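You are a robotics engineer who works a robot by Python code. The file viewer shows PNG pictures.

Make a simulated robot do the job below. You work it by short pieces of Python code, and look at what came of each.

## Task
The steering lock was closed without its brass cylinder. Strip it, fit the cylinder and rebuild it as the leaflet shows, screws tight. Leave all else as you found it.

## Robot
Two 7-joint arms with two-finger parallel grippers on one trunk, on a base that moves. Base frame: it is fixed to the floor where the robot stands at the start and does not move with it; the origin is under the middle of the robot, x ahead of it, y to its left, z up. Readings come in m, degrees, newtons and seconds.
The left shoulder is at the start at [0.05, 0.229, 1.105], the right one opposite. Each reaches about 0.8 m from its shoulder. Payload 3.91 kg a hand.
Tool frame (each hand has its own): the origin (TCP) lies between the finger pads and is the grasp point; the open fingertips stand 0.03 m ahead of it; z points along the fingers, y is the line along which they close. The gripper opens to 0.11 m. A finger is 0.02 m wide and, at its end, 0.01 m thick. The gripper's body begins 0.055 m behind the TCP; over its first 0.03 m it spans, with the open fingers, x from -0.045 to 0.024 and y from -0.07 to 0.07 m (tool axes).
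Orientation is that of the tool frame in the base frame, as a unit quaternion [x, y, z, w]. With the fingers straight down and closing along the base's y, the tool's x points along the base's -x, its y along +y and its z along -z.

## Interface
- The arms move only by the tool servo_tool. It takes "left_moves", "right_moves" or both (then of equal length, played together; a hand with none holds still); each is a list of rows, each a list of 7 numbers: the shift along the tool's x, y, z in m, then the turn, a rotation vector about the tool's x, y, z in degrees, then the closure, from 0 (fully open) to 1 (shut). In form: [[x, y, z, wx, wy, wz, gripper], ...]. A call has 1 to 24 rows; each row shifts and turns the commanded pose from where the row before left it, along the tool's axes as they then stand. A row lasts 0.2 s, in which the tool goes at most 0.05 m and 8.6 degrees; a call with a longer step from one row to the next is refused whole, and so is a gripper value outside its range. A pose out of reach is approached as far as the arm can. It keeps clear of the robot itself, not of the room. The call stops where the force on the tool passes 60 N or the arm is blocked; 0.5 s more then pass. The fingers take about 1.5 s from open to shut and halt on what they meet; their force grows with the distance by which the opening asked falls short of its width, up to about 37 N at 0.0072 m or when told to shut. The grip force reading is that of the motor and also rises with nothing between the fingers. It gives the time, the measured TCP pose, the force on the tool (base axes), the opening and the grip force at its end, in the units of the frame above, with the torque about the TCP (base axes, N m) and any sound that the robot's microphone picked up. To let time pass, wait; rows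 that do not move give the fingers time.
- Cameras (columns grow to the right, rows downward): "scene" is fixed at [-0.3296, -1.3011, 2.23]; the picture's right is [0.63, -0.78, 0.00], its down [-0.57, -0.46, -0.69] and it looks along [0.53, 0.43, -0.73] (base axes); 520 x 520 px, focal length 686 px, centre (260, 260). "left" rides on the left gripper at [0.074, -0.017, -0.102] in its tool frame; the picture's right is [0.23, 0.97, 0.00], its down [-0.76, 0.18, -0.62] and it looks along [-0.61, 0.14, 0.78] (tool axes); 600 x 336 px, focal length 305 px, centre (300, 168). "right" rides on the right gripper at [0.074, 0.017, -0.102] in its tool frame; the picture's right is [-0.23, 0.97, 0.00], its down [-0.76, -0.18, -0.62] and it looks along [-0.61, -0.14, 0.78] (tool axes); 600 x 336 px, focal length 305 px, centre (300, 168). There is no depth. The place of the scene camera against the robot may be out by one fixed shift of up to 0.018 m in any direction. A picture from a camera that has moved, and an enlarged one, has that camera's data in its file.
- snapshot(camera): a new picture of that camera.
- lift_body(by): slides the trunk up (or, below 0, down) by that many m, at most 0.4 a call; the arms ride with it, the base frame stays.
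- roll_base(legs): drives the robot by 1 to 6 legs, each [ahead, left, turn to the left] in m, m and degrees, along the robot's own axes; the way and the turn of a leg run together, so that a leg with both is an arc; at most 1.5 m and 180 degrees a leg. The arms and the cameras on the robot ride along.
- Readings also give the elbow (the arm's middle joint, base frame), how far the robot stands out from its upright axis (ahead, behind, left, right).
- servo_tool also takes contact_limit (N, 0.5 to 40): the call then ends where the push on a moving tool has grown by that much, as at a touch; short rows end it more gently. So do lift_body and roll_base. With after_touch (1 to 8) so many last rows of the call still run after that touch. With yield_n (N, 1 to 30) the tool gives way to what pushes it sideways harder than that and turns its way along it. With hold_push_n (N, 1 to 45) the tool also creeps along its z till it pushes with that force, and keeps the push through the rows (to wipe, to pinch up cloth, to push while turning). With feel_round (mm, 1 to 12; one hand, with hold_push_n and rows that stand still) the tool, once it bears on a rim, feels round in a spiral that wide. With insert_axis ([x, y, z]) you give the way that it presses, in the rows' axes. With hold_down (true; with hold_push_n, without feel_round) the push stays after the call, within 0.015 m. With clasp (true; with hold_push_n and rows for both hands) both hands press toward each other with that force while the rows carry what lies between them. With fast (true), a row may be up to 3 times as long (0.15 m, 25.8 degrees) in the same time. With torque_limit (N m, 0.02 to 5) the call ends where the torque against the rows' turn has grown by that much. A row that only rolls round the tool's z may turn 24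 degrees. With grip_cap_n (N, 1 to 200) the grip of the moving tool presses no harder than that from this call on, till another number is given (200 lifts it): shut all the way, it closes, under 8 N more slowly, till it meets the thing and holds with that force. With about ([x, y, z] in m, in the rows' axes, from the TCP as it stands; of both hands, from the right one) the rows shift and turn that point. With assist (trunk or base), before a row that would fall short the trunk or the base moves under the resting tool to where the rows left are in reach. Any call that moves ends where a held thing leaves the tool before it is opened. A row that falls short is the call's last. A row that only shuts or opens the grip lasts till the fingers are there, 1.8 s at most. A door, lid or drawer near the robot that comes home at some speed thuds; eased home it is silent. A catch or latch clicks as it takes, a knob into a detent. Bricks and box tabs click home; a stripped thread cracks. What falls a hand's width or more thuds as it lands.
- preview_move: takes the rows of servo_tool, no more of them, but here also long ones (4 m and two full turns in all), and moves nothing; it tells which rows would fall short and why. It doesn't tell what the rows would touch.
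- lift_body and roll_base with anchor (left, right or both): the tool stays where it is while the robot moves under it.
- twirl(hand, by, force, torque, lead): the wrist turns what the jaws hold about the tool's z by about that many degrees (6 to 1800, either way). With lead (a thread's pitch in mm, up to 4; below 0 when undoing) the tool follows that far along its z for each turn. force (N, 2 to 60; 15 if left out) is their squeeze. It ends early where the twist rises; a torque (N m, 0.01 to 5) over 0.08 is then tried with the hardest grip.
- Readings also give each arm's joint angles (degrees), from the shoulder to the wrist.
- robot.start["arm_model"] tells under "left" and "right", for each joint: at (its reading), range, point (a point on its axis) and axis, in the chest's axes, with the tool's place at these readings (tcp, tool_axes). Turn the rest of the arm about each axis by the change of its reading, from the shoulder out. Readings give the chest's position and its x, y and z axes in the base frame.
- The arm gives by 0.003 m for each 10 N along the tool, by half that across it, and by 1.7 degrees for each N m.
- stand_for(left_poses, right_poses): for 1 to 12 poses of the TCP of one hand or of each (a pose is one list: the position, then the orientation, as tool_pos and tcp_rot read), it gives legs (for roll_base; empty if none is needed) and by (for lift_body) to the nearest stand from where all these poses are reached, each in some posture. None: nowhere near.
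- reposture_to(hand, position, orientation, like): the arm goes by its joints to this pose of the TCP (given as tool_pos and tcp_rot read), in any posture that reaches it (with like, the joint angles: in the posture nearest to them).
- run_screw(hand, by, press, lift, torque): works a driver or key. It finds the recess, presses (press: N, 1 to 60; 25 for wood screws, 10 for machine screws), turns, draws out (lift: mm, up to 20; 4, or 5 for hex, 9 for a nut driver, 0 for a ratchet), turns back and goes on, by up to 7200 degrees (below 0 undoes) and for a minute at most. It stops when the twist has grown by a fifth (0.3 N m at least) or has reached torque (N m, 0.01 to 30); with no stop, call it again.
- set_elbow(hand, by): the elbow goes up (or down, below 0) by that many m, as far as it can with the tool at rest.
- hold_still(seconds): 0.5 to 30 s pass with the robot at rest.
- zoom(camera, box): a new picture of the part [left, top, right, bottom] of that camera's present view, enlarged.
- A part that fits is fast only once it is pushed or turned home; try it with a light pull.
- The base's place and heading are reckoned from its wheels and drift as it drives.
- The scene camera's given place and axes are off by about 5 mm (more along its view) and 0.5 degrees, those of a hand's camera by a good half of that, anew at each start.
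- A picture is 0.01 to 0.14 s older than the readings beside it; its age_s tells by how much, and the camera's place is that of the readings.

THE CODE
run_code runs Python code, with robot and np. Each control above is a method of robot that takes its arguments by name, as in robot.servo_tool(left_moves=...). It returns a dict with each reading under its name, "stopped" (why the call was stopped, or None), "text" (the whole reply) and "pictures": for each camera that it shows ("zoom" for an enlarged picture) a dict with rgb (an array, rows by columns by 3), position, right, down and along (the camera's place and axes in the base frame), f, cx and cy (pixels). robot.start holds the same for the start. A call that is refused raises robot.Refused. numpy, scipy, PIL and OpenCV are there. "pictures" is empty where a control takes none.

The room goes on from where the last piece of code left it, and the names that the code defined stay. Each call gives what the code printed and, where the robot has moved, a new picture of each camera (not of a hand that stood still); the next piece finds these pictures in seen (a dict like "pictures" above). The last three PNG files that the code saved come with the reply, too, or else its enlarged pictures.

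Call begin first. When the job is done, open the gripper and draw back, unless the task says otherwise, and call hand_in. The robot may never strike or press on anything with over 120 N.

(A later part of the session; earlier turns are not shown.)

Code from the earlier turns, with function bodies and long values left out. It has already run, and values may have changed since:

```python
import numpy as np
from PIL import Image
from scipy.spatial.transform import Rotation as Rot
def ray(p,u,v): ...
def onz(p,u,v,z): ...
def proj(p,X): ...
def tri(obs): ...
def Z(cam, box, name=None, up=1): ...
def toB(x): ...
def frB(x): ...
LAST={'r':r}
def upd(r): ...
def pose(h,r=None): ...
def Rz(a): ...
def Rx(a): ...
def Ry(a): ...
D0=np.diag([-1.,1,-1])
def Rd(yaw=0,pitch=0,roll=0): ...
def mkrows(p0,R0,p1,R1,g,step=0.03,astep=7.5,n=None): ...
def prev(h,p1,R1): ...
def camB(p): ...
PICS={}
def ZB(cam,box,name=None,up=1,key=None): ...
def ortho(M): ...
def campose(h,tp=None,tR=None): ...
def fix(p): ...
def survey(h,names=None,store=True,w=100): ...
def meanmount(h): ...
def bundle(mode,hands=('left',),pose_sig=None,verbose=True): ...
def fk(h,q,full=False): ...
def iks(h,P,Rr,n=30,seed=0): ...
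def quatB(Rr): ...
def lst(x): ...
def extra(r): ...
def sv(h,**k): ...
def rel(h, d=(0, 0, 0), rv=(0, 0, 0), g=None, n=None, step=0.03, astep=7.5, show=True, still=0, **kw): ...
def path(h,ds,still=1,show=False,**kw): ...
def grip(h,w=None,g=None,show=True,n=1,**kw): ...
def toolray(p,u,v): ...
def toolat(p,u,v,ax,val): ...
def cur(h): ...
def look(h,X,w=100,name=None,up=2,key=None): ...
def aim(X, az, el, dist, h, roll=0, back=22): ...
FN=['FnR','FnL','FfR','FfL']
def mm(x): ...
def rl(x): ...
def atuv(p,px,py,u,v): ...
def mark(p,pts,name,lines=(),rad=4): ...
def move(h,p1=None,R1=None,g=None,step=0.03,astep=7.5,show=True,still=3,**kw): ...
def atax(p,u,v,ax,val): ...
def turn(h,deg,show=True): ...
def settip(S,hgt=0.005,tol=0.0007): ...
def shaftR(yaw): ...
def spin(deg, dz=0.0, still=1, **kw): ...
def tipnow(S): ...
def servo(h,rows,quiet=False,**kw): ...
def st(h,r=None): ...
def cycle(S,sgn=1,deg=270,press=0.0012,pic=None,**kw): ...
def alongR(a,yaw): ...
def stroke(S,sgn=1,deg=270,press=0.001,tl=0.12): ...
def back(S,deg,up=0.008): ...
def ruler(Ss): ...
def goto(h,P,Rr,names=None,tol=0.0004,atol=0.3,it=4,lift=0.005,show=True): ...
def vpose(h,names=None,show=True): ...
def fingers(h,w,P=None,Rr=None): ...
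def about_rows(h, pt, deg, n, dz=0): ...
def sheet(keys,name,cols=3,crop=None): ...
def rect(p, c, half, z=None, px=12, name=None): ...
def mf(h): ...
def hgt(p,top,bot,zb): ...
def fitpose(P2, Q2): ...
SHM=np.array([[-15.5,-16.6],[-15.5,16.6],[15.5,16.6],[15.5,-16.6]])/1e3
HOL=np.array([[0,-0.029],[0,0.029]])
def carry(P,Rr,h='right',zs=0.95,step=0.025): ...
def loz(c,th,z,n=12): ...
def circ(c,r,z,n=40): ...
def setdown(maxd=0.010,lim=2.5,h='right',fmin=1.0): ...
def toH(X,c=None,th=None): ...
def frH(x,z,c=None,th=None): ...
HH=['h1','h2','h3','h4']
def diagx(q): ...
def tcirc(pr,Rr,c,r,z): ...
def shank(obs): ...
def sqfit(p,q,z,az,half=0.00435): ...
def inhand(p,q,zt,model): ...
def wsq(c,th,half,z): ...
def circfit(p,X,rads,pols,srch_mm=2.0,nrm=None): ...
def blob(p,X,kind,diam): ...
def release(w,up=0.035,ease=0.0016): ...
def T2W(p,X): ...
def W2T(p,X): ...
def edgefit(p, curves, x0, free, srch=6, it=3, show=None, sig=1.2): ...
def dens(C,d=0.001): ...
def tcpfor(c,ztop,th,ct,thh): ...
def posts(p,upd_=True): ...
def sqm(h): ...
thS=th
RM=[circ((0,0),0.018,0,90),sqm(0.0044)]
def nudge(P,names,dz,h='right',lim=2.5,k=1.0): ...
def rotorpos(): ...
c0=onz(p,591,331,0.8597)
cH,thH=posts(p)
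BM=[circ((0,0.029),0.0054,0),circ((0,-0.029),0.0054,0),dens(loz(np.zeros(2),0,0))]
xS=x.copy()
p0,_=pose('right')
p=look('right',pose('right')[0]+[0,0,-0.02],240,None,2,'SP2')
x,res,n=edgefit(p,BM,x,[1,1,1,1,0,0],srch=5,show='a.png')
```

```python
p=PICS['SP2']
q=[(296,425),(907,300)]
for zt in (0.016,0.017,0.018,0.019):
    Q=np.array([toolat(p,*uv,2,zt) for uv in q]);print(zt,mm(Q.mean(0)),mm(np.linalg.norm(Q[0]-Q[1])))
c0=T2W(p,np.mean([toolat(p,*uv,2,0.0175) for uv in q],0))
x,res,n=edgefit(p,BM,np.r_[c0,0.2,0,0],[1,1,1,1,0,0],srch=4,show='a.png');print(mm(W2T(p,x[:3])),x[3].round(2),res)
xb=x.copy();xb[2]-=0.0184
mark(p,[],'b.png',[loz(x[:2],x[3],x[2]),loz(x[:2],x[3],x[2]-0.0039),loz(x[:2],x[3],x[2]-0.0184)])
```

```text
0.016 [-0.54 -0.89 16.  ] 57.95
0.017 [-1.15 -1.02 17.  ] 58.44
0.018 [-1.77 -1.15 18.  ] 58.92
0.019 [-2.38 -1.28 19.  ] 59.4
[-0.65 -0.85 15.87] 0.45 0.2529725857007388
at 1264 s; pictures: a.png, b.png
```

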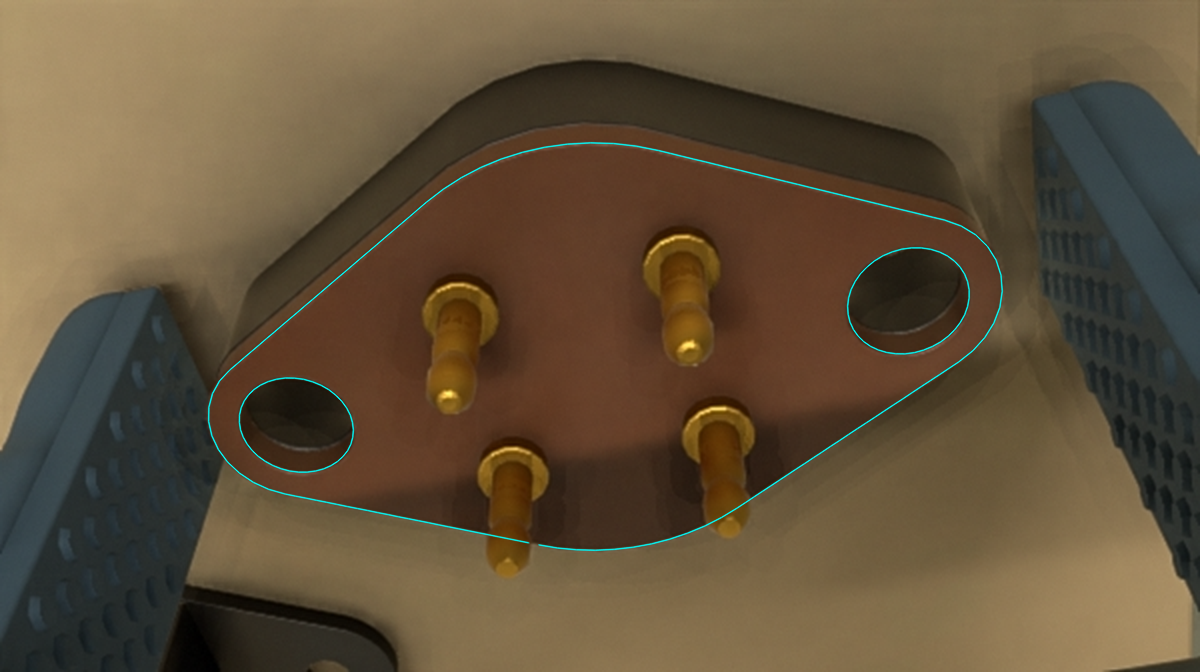

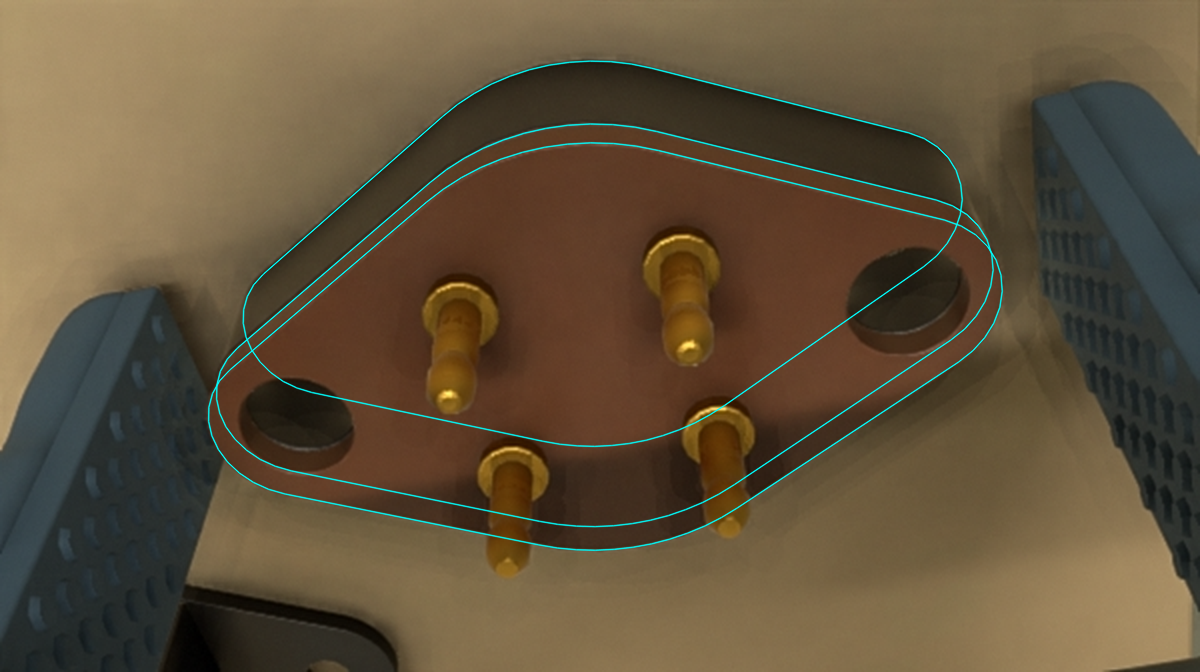

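```python
rel('right',(0.0005,-0.0008,0),still=2,show=False)
grip('right',g=1,n=3,grip_cap_n=12)
rel('right',(0,0,0.012),step=0.003,still=3)
p=look('right',pose('right')[0]+[0,0,-0.02],240,None,2,'SP3')
Image.fromarray(p['rgb']).save('b.png')
best=None
for dx in (-0.001,0,0.001):
    x,res,n=edgefit(p,BM,np.r_[T2W(p,[dx,0,0.016]),0.3,0,0],[1,1,1,1,0,0],srch=5,it=4);print(mm(W2T(p,x[:3])),x[3].round(2),round(res,2),n)
    if best is None or res<best[1]: best=(x,res)
x=best[0]
mark(p,[],'a.png',[loz(x[:2],x[3],x[2]),loz(x[:2],x[3],x[2]-0.0039),loz(x[:2],x[3],x[2]-0.0184)])
```

```text
right p=[754.1 -61.1 839.7] ypr=[ 0.   0.3 -0.2] F=[ 0.4 -0.5 -0.2] M=[ 0.01 -0.02 -0.01] open=74.3 gf=10.5
right p=[752.2 -62.2 852.3] ypr=[ 0.   0.3 -0.2] F=[-0.1  0.2 -1.9] M=[-0.01  0.01 -0.01] open=74.3 gf=11.3
[-0.9   0.01 16.34] 0.48 0.51 222
[-0.44  0.09 15.81] 0.5 0.41 223
[ 0.8   0.23 16.49] 0.87 0.69 118
at 1268 s; pictures: scene, right, b.png, a.png
```

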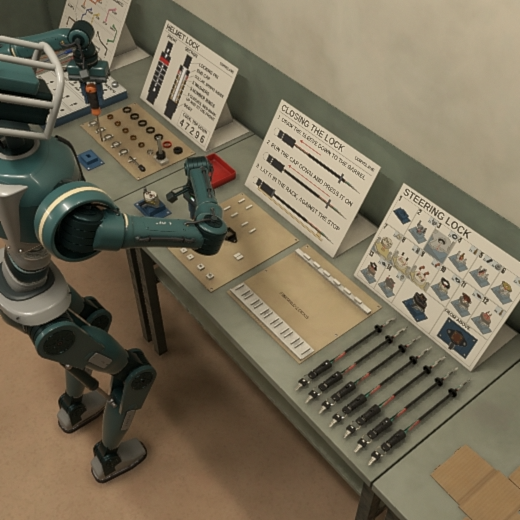

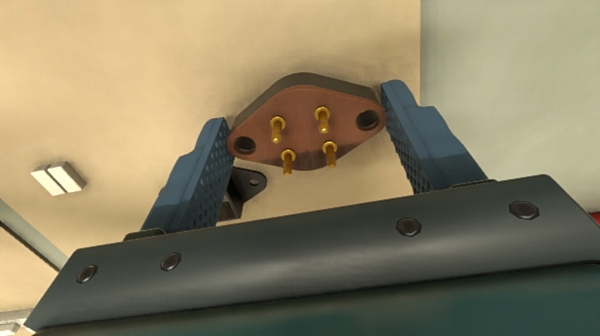

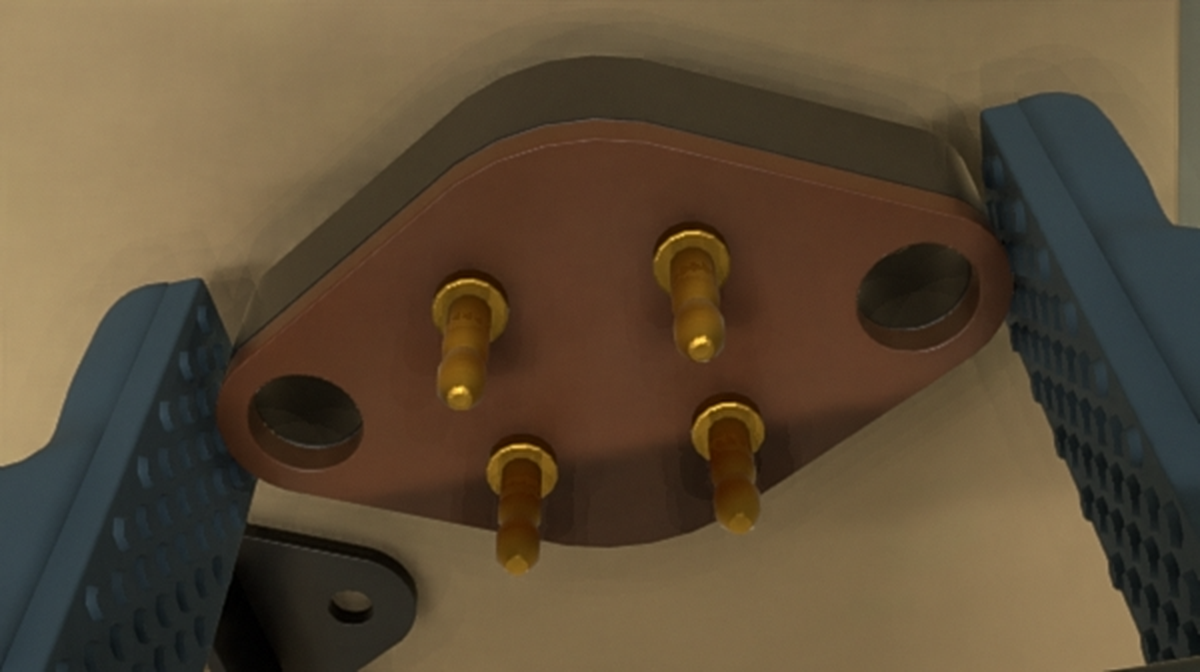

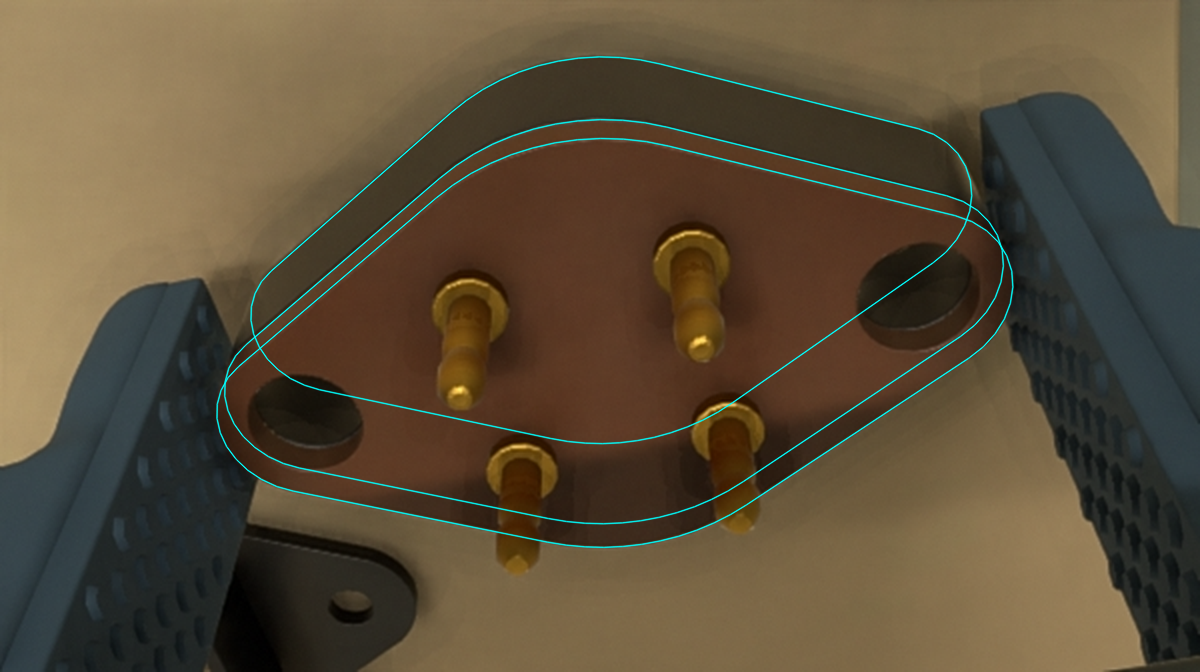

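```python
ctS=W2T(p,x[:3]-[0,0,0.0184]);RS=Rz(thH-x[3])@p['tR'];print(mm(ctS))
P=np.r_[cH,0.8686+0.003]-RS@ctS;print(mm(P))
carry(P+[0,0,0.012],RS,zs=0.94)
goto('right',P,RS,FN,tol=0.00035,lift=0.003,it=5)
p=look('right',np.r_[cH,0.878],260,None,2,'SP4')
c=T2W(p,ctS)
mark(p,[],'a.png',[loz(c[:2],thH,c[2]),loz(c[:2],thH,c[2]+0.0184),loz(cH,thH,0.8505)])
Image.fromarray(p['rgb']).save('b.png')
```

```text
[-0.55  0.13 34.21]
[687.44 114.59 905.81]
right p=[687.1 116.3 916.7] ypr=[ 2.2  0.1 -0.1] F=[ 0.7  0.2 -0.8] M=[-0.03  0.01  0.03] open=74.3 gf=11.0
  goto err [-0.34  0.1  -0.54] rot [-0.01  0.15 -0.06] lm=['FnR', 'FnL'] it=1
at 1274 s; pictures: scene, right, a.png, b.png
```

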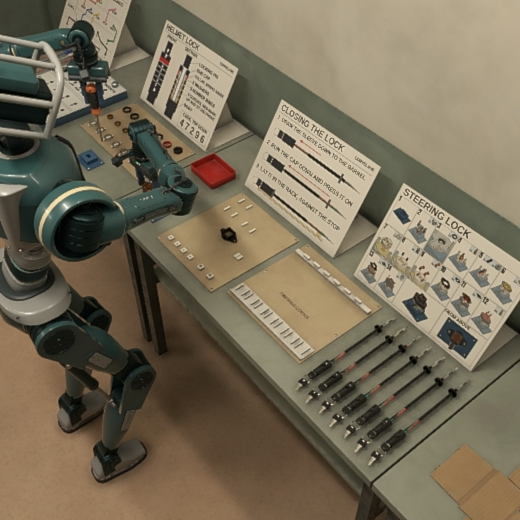

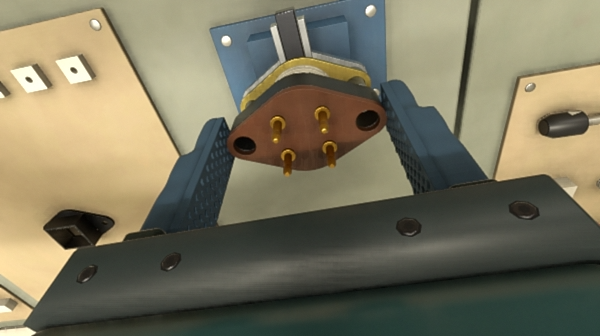

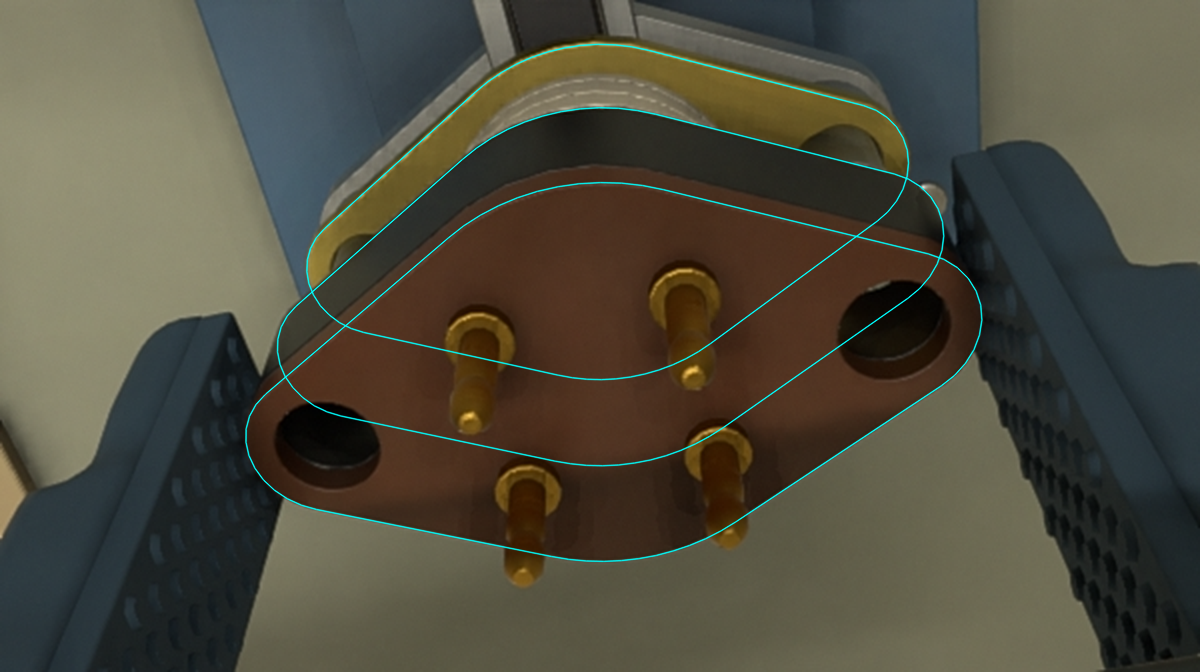

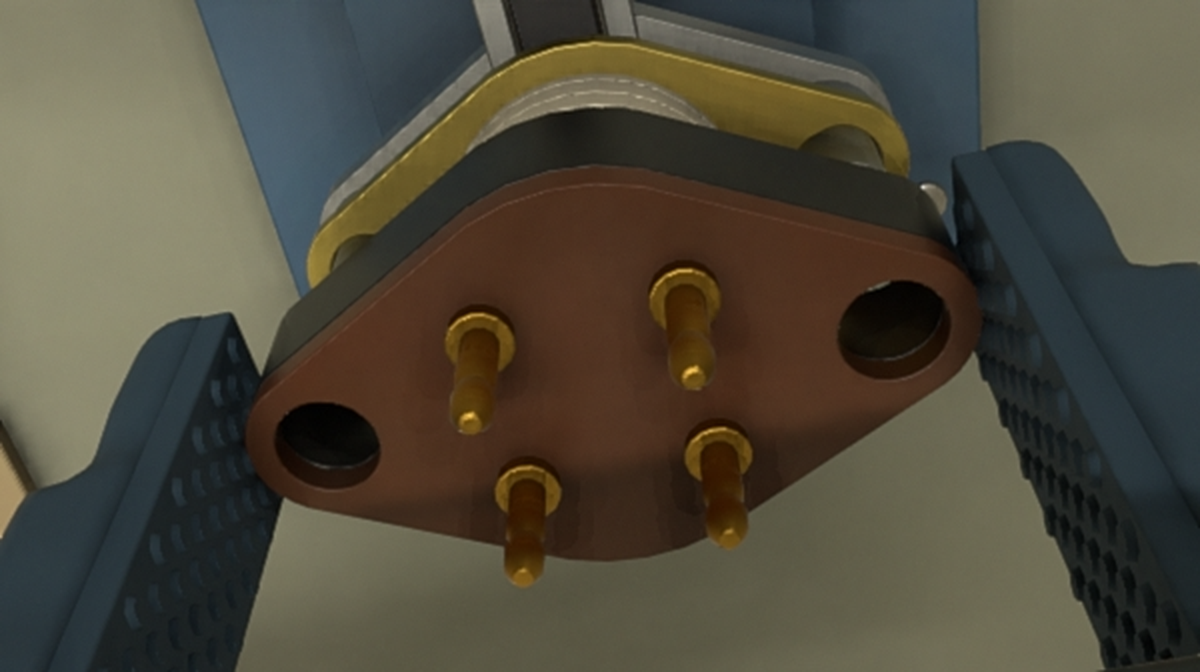

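```python
p0=nudge(P,FN,-0.0012,k=0.7)
if np.linalg.norm((p0-P)[:2])>0.0004: p0=nudge(P,FN,-0.0005,k=0.7)
if np.linalg.norm((p0-P)[:2])<0.00048:
    r=rel('right',(0,0,-0.004),step=0.0013,contact_limit=2.5,still=3)
    p0,_=vpose('right',FN);print(mm(p0-P),mf('right'))
p=look('right',np.r_[cH,0.875],260,None,2,'SP5');Image.fromarray(p['rgb']).save('b.png')
```

```text
nudge err [-0.07  0.11 -1.77] F [ 0.1  0.1 -0.1] ['FnR', 'FnL']
right p=[688.  115.2 900.8] ypr=[ 2.1  0.4 -0.2] F=[-0.2  0.6 -1. ] M=[-0.    0.02 -0.03] open=74.3 gf=10.9
  vis right p=[687.73 114.93 900.33] ypr=[ 2.12  0.52 -0.18] n=['FnR', 'FnL'] res=0.01 corr=[ 0.4 -0.2 -0.5]
[ 0.29  0.34 -5.48] [ 0.1  0.2 -0.6]
at 1277 s; pictures: scene, right, b.png
```

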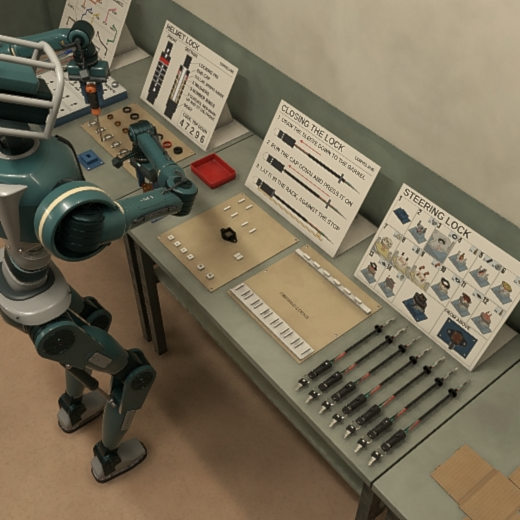

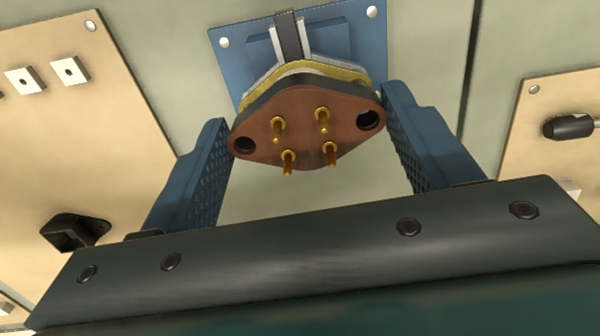

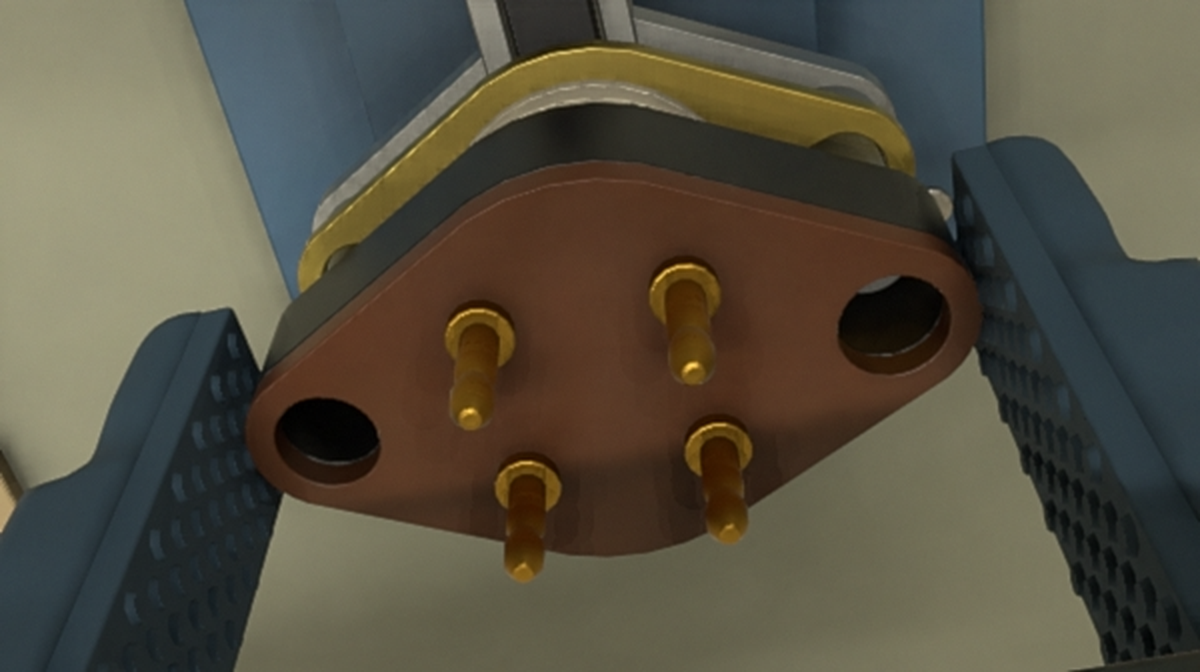

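```python
for dz in (-0.003,-0.0025,-0.003,-0.002):
    p0=nudge(P,FN,dz,k=0.6)
    if LAST['r']['stopped'] or abs(mf('right')[2]+0.5)>1.5: print('stop',st('right'));break
p=look('right',np.r_[cH,0.870],260,None,2,'SP6');Image.fromarray(p['rgb']).save('b.png')
```

```text
nudge err [ 0.27  0.35 -8.18] F [-0.2 -0.  -0.4] ['FnR', 'FnL']
  nudge err [  0.29   0.37 -11.2 ] F [-0.6 -0.1 -0.5] ['FnR', 'FnL']
  nudge err [  0.17   0.36 -13.96] F [ 0.2  0.1 -0.2] ['FnR', 'FnL']
  nudge err [  0.07   0.03 -16.59] F [ 0.2  0.3 -0.5] ['FnR', 'FnL']
at 1282 s; pictures: scene, right, b.png
```

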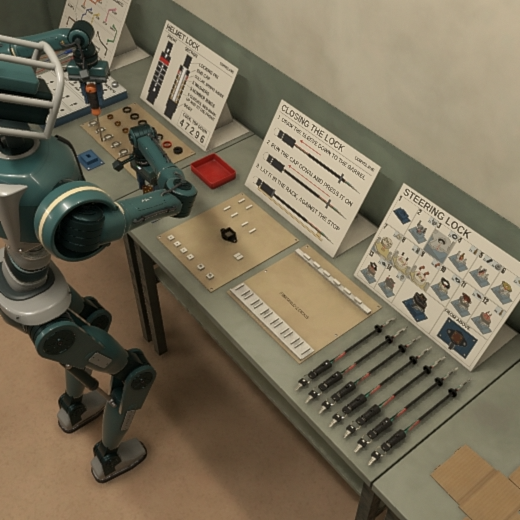

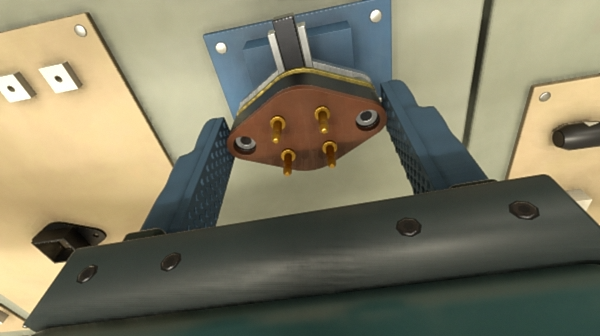

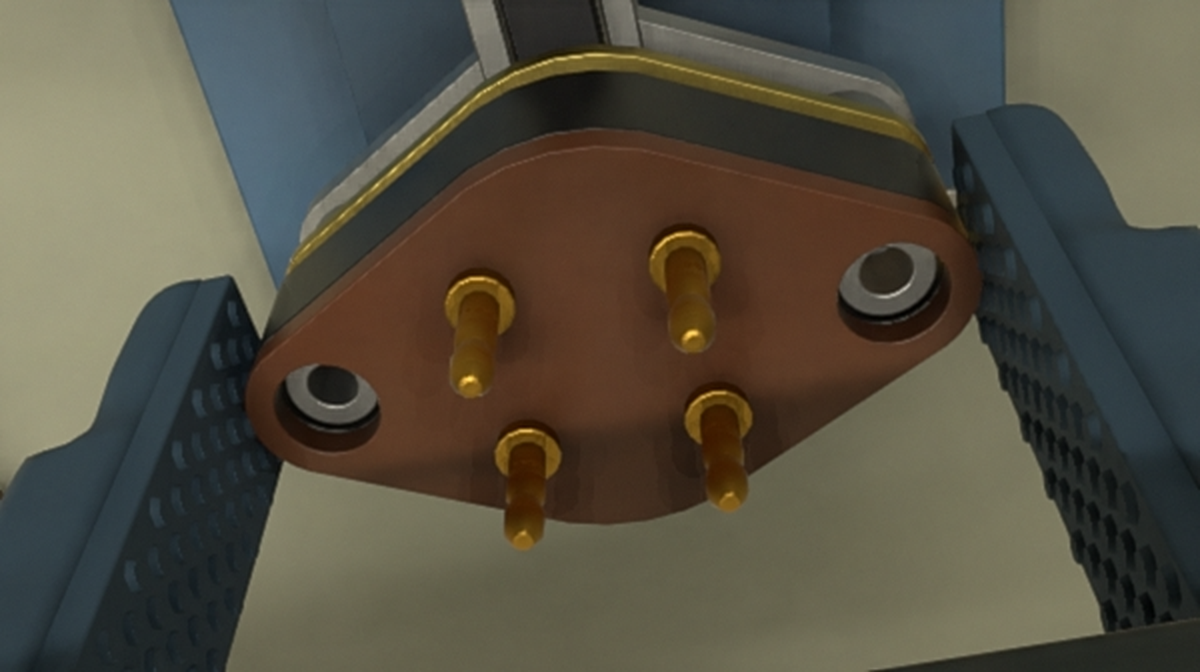

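```python
p0=nudge(P,FN,-0.0025,k=0.6)
setdown(0.005)
p0,_=vpose('right',FN);print(mm(p0-P))
p=look('right',np.r_[cH,0.868],260,None,2,'SP7');Image.fromarray(p['rgb']).save('b.png')
```

```text
nudge err [ -0.31  -0.34 -18.86] F [0.8 0.7 0.3] ['FnR', 'FnL']
touch right p=[687.7 113.8 883.7] ypr=[ 2.1  0.3 -0. ] F=[-0.8 -0.2  2.3] M=[ 0.02 -0.02 -0.01] open=74.3 gf=10.6 [-0.2 -0.2  2.6]
  vis right p=[687.44 114.19 884.69] ypr=[ 2.14  0.46 -0.01] n=['FnR', 'FnL'] res=0.00 corr=[-0.  -0.1  0.2]
[  0.    -0.4  -21.12]
at 1285 s; pictures: scene, right, b.png
```

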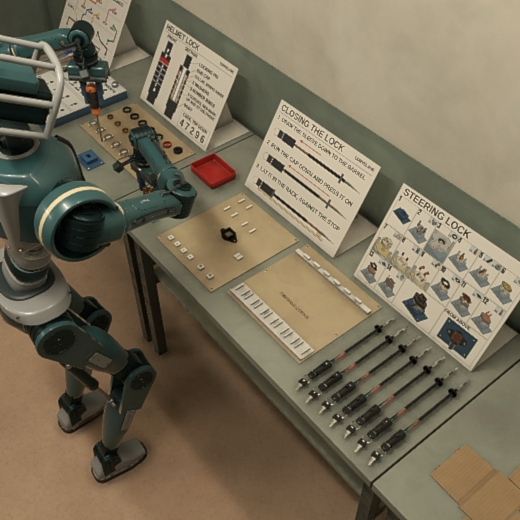

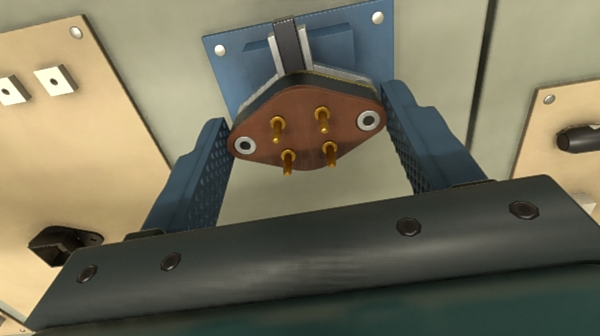

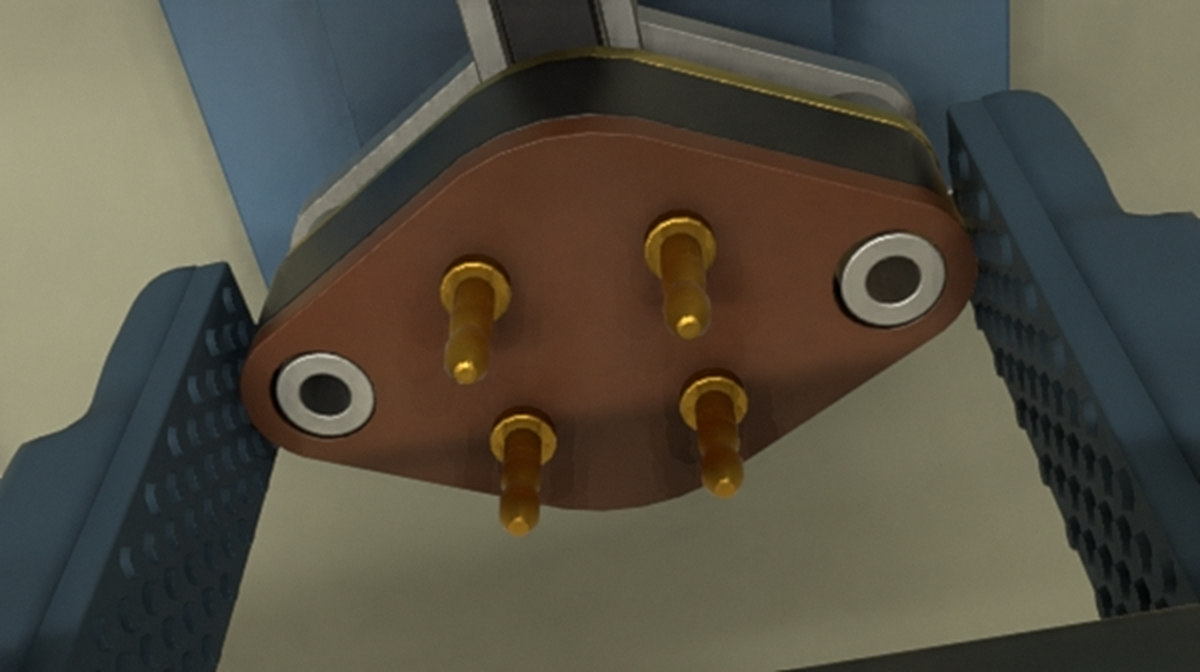

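```python
rel('right',(0,0.0003,0.0007),still=2,show=False)
grip('right',0.086,n=3)
rel('right',(0,0,0.045),step=0.005,still=2,show=False)
move('right',[0.7025,0.114,0.935],Rd(2,15))
vpose('right',FN)
p=look('right',np.r_[cH,0.868],200,None,2,'SP8')
cH,thH=posts(p)
x,res,n=edgefit(p,[dens(loz(np.zeros(2),0,0))],np.r_[cH,0.8687,thH,0,0],[1,1,1,1,0,0],srch=5);print(mm(x[:3]-[*cH,0]),x[3:].round(2),res,n)
Image.fromarray(p['rgb']).save('a.png')
grip('right',0.044,n=2,grip_cap_n=200,show=False)
carry([0.802,-0.1335,0.880],Rd(0),zs=0.94)
p=look('right',np.array([0.802,-0.1335,0.815]),220,None,2,'SH1')
print(SHM,HOL)
Image.fromarray(p['rgb']).save('b.png')
```

```text
right p=[687.7 113.8 883.7] ypr=[ 2.1  0.5 -0. ] F=[-0.2  0.3  0.7] M=[0.03 0.02 0.02] open=86.6 gf=0.0
right p=[702.  115.4 935.6] ypr=[ 2.1 15.2 -0.3] F=[0.7 0.2 0. ] M=[-0.01 -0.02 -0.03] open=86.6 gf=0.0
  vis right p=[701.79 114.91 936.36] ypr=[ 2.06 15.13 -0.28] n=['FnL', 'FfL'] res=0.01 corr=[ 0.5 -0.8  0.1]
PR [0.06 0.01 0.  ] 0.99
PL [0.19 0.11 0.  ] 0.99
cH [ 0.08 -0.51] 2.52 span 58.03
[ -0.13  -0.22 869.69] [2.58 0.   0.  ] 0.4351529428768606 144
right p=[ 802.5 -132.7  880.7] ypr=[-0.1  0.1  0.2] F=[0.5 0.4 0. ] M=[ 0.02 -0.02  0.03] open=43.7 gf=0.0
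[[-0.0155 -0.0166]
 [-0.0155  0.0166]
 [ 0.0155  0.0166]
 [ 0.0155 -0.0166]] [[ 0.    -0.029]
 [ 0.     0.029]]
at 1297 s; pictures: scene, right, a.png, b.png
```

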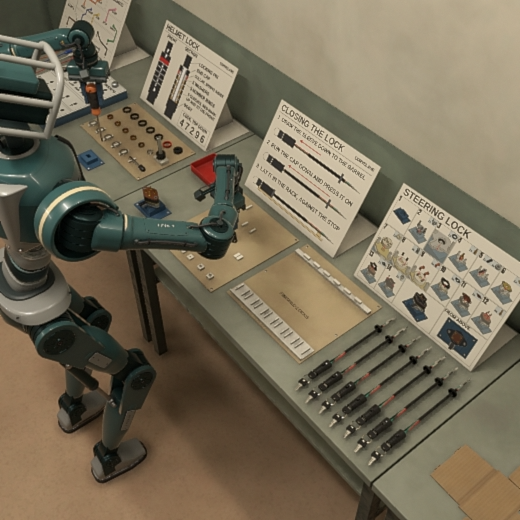

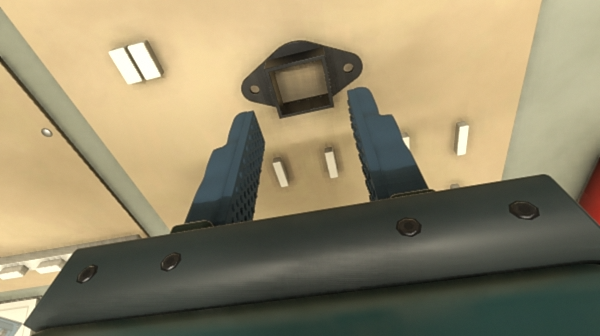

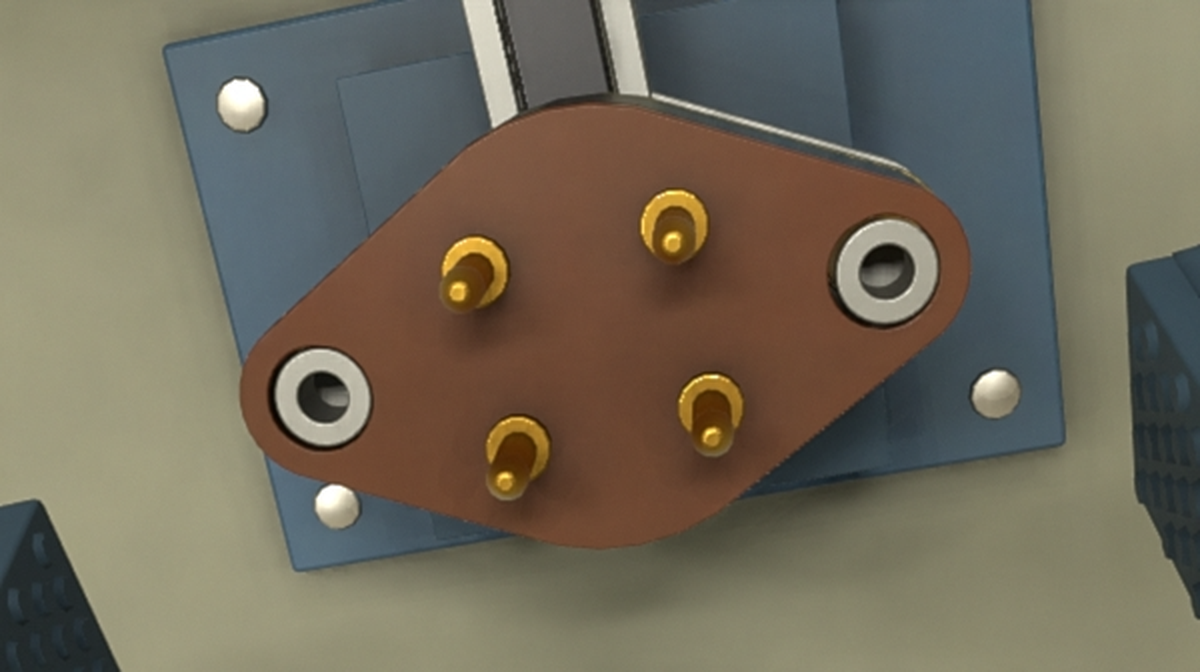

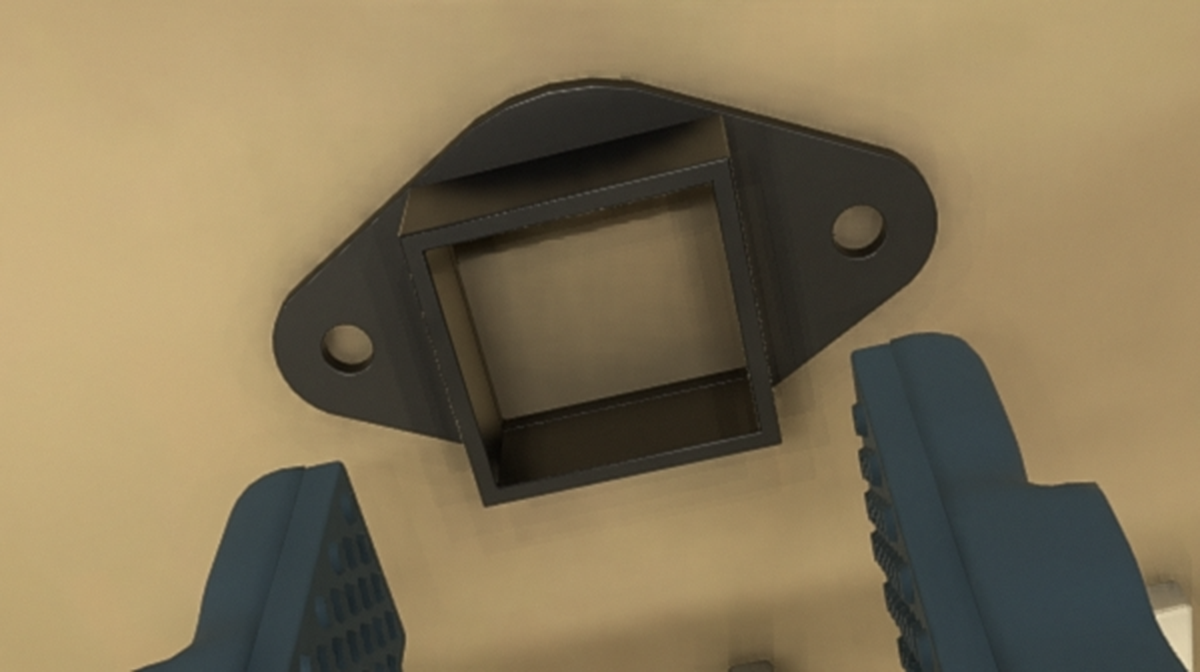

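```python
p=PICS['SH1']
Qc=[(401,236),(731,157),(782,441),(485,506)];Qh=[(347,348),(859,231)]
for z in (0.8195,0.8205,0.8215,0.8225):
    Q=np.array([onz(p,*uv,z) for uv in Qc]);H_=np.array([onz(p,*uv,z-0.0139) for uv in Qh])
    c,th,res=fitpose(SHM,Q);c2,th2,res2=fitpose(HOL,H_)
    print(z,mm(c),round(th,2),round(res,2),mm(np.linalg.norm(Q[0]-Q[1])),mm(np.linalg.norm(Q[1]-Q[2])),'|',mm(c2),round(th2,2),mm(np.linalg.norm(H_[0]-H_[1])))
Q=np.array([onz(p,*uv,0.8205) for uv in Qc]);c,th,res=fitpose(SHM,Q);cSh=c
move('right',[c[0],c[1],0.858],Rd(th),step=0.012)
p0,_=pose('right')
rel('right',np.array([c[0],c[1],0.8405])-p0,step=0.003,contact_limit=4,still=2)
p=look('right',pose('right')[0]+[0,0,-0.028],240,None,2,'SH2');Image.fromarray(p['rgb']).save('b.png')
```

```text
0.8195 [ 800.6  -133.48] 0.2 0.31 33.72 31.31 | [ 800.49 -133.62] 0.09 58.54
0.8205 [ 800.17 -133.39] 0.2 0.21 33.51 31.12 | [ 800.1  -133.53] 0.09 58.22
0.8215 [ 799.75 -133.29] 0.2 0.1 33.31 30.93 | [ 799.71 -133.44] 0.09 57.89
0.8225 [ 799.32 -133.2 ] 0.2 0.17 33.11 30.74 | [ 799.31 -133.36] 0.09 57.56
right p=[ 799.9 -133.5  859.3] ypr=[ 0.4 -0.3 -0.2] F=[ 0.2 -1.   0.8] M=[ 0.02 -0.04 -0.01] open=43.7 gf=0.0
right p=[ 800.6 -133.   838.4] ypr=[ 0.5 -0.3 -0.2] F=[1.3 0.5 0.2] M=[0.02 0.   0.  ] open=43.7 gf=0.0
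at 1300 s; pictures: scene, right, b.png
```

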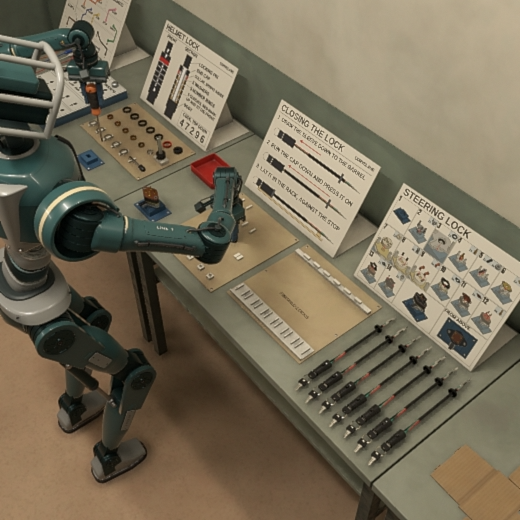

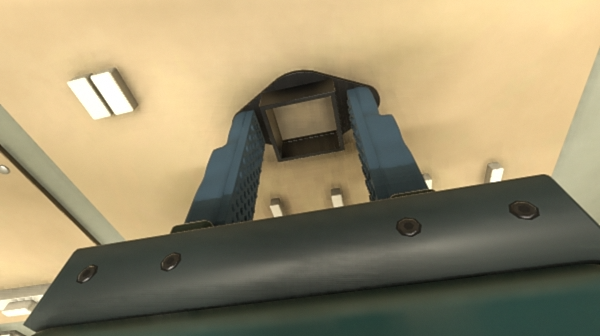

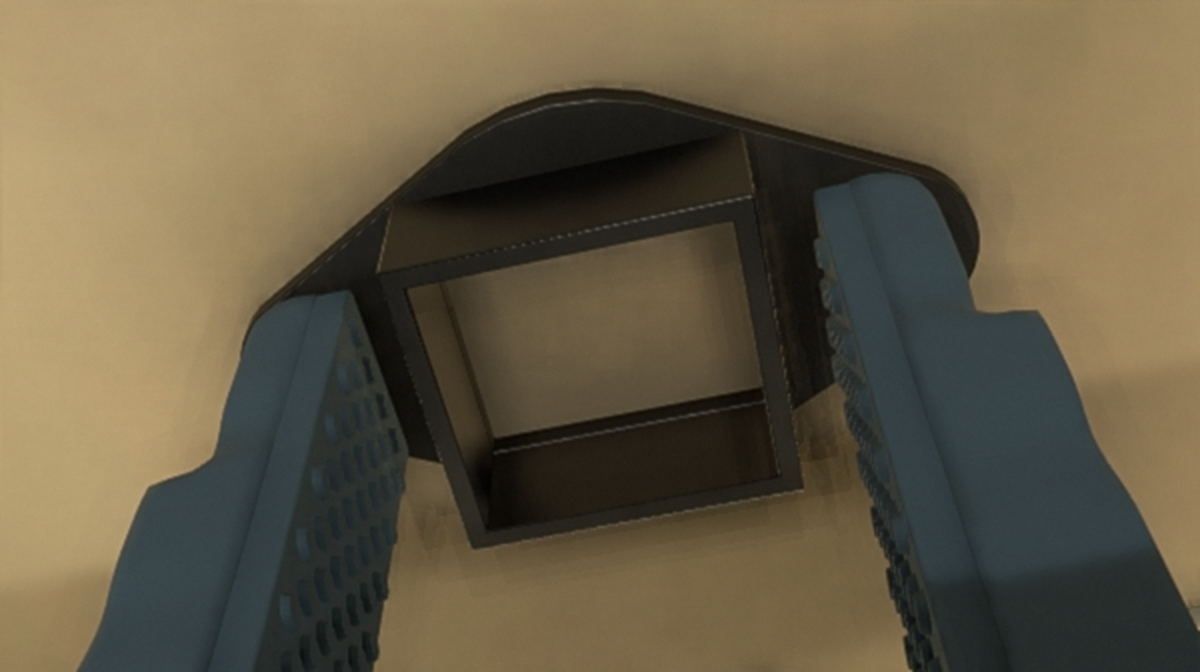

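```python
grip('right',g=1,n=3,grip_cap_n=10)
rel('right',(0,0,0.02),step=0.004,still=3)
p=look('right',pose('right')[0]+[0,0,-0.026],200,None,2,'SH3')
im=np.clip((p['rgb']/255.)**0.6*255,0,255).astype(np.uint8);Image.fromarray(im).save('b.png')
```

```text
right p=[ 800.6 -133.   838.3] ypr=[ 0.5 -0.3 -0.2] F=[-0.2  0.3 -0.6] M=[-0.   -0.04  0.01] open=32.8 gf=10.2
right p=[ 801.6 -133.9  859.5] ypr=[ 0.4 -0.3 -0.2] F=[ 0.2 -0.3 -0.1] M=[ 0.03 -0.01 -0.01] open=32.8 gf=10.2
at 1303 s; pictures: scene, right, b.png
```

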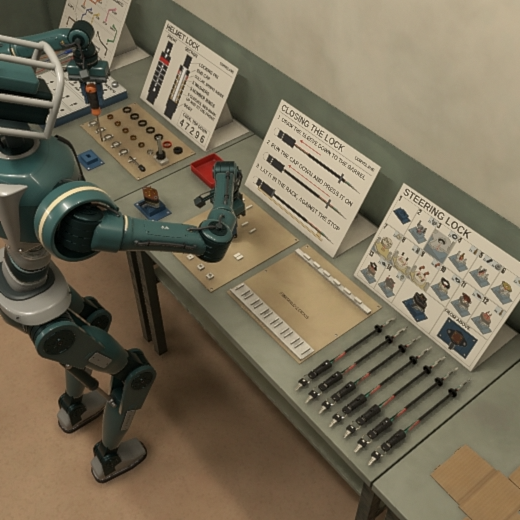

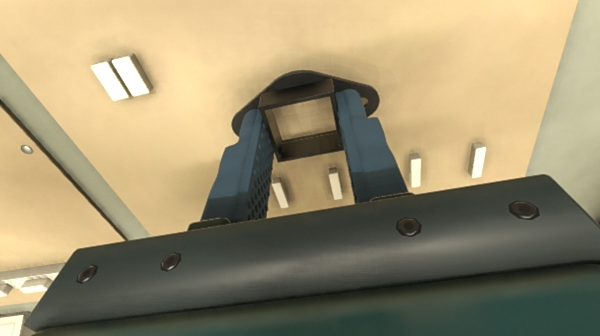

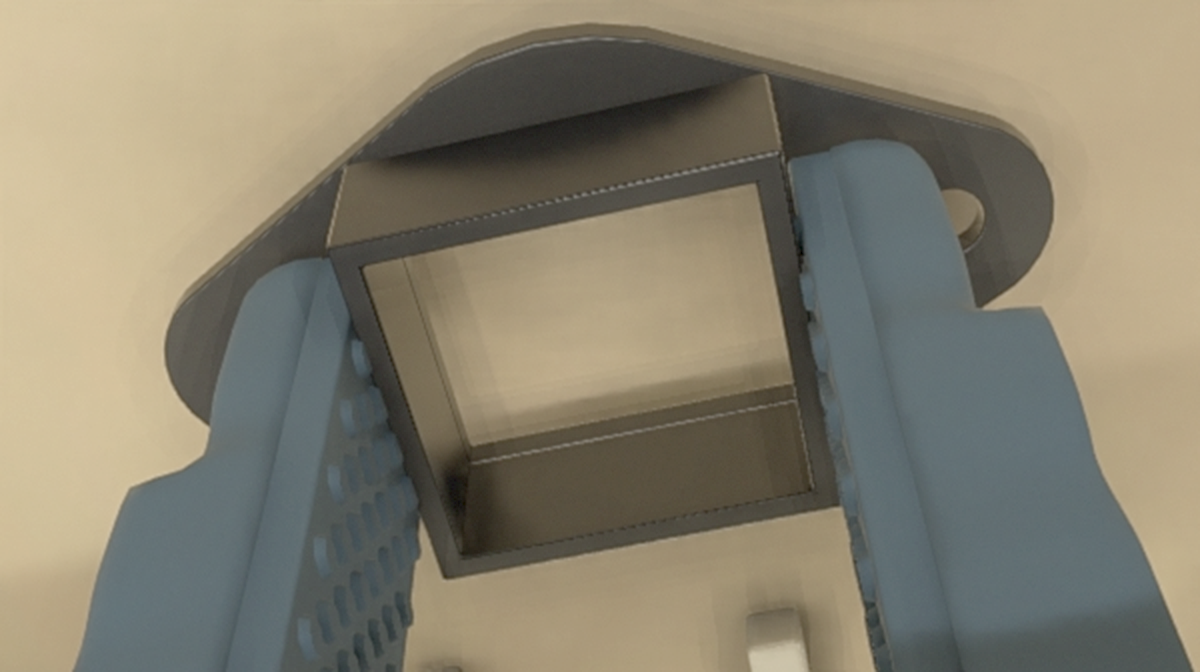

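```python
p=PICS['SH3']
Qc=[(328,248),(781,152),(840,505),(445,579)]
for zt in (0.017,0.018,0.019):
    Q=np.array([toolat(p,*uv,2,zt) for uv in Qc]);print(zt,mm(Q.mean(0)),mm(np.linalg.norm(Q[0]-Q[1])),mm(np.linalg.norm(Q[1]-Q[2])),mm(np.linalg.norm(Q[3]-Q[0])))
ct,th=inhand(p,Qc,0.0178,SHM)
box=np.c_[np.vstack([SHM,SHM[:1]]),np.zeros(5)]
Lb=dens(loz(np.zeros(2),0,-0.0168));Lb=Lb[Lb[:,0]<-0.0065]
Lt=dens(loz(np.zeros(2),0,-0.0139));Lt1=Lt[(Lt[:,1]>0.0335)&(Lt[:,0]>-0.002)];Lt2=Lt[(Lt[:,1]<-0.0345)&(Lt[:,0]>-0.002)]
Lb=Lb[np.argsort(Lb[:,1])];Lt1=Lt1[np.argsort(Lt1[:,0])];Lt2=Lt2[np.argsort(Lt2[:,0])]
SM=[dens(box[0:2]),dens(box[2:4]),Lb,Lt1,Lt2]
yaw=Rot.from_matrix(p['tR']@D0).as_euler('ZYX',degrees=True)[0]
x,res,n=edgefit(p,SM,np.r_[T2W(p,ct),th+yaw,0,0],[1,1,1,1,0,0],srch=5,show='a.png');print(mm(W2T(p,x[:3])),round(x[3]-yaw,2),res,n)
mark(p,[],'b.png',[circ(x[:2]+Rz(x[3])[:2,:2]@np.array([0,0.029]),0.0029,x[2]-0.0139),loz(x[:2],x[3],x[2]-0.0139)])
```

```text
0.017 [ 1.01  0.02 17.  ] 33.24 30.93 31.06
0.018 [ 0.41 -0.1  18.  ] 33.52 31.19 31.32
0.019 [-0.18 -0.22 19.  ] 33.79 31.44 31.58
in hand [ 0.53 -0.07 17.8 ] -0.02 res 0.14 span 33.46
[ 0.92 -0.   16.88] 0.05 0.3479962145914258 139
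at 1303 s; pictures: a.png, b.png
```

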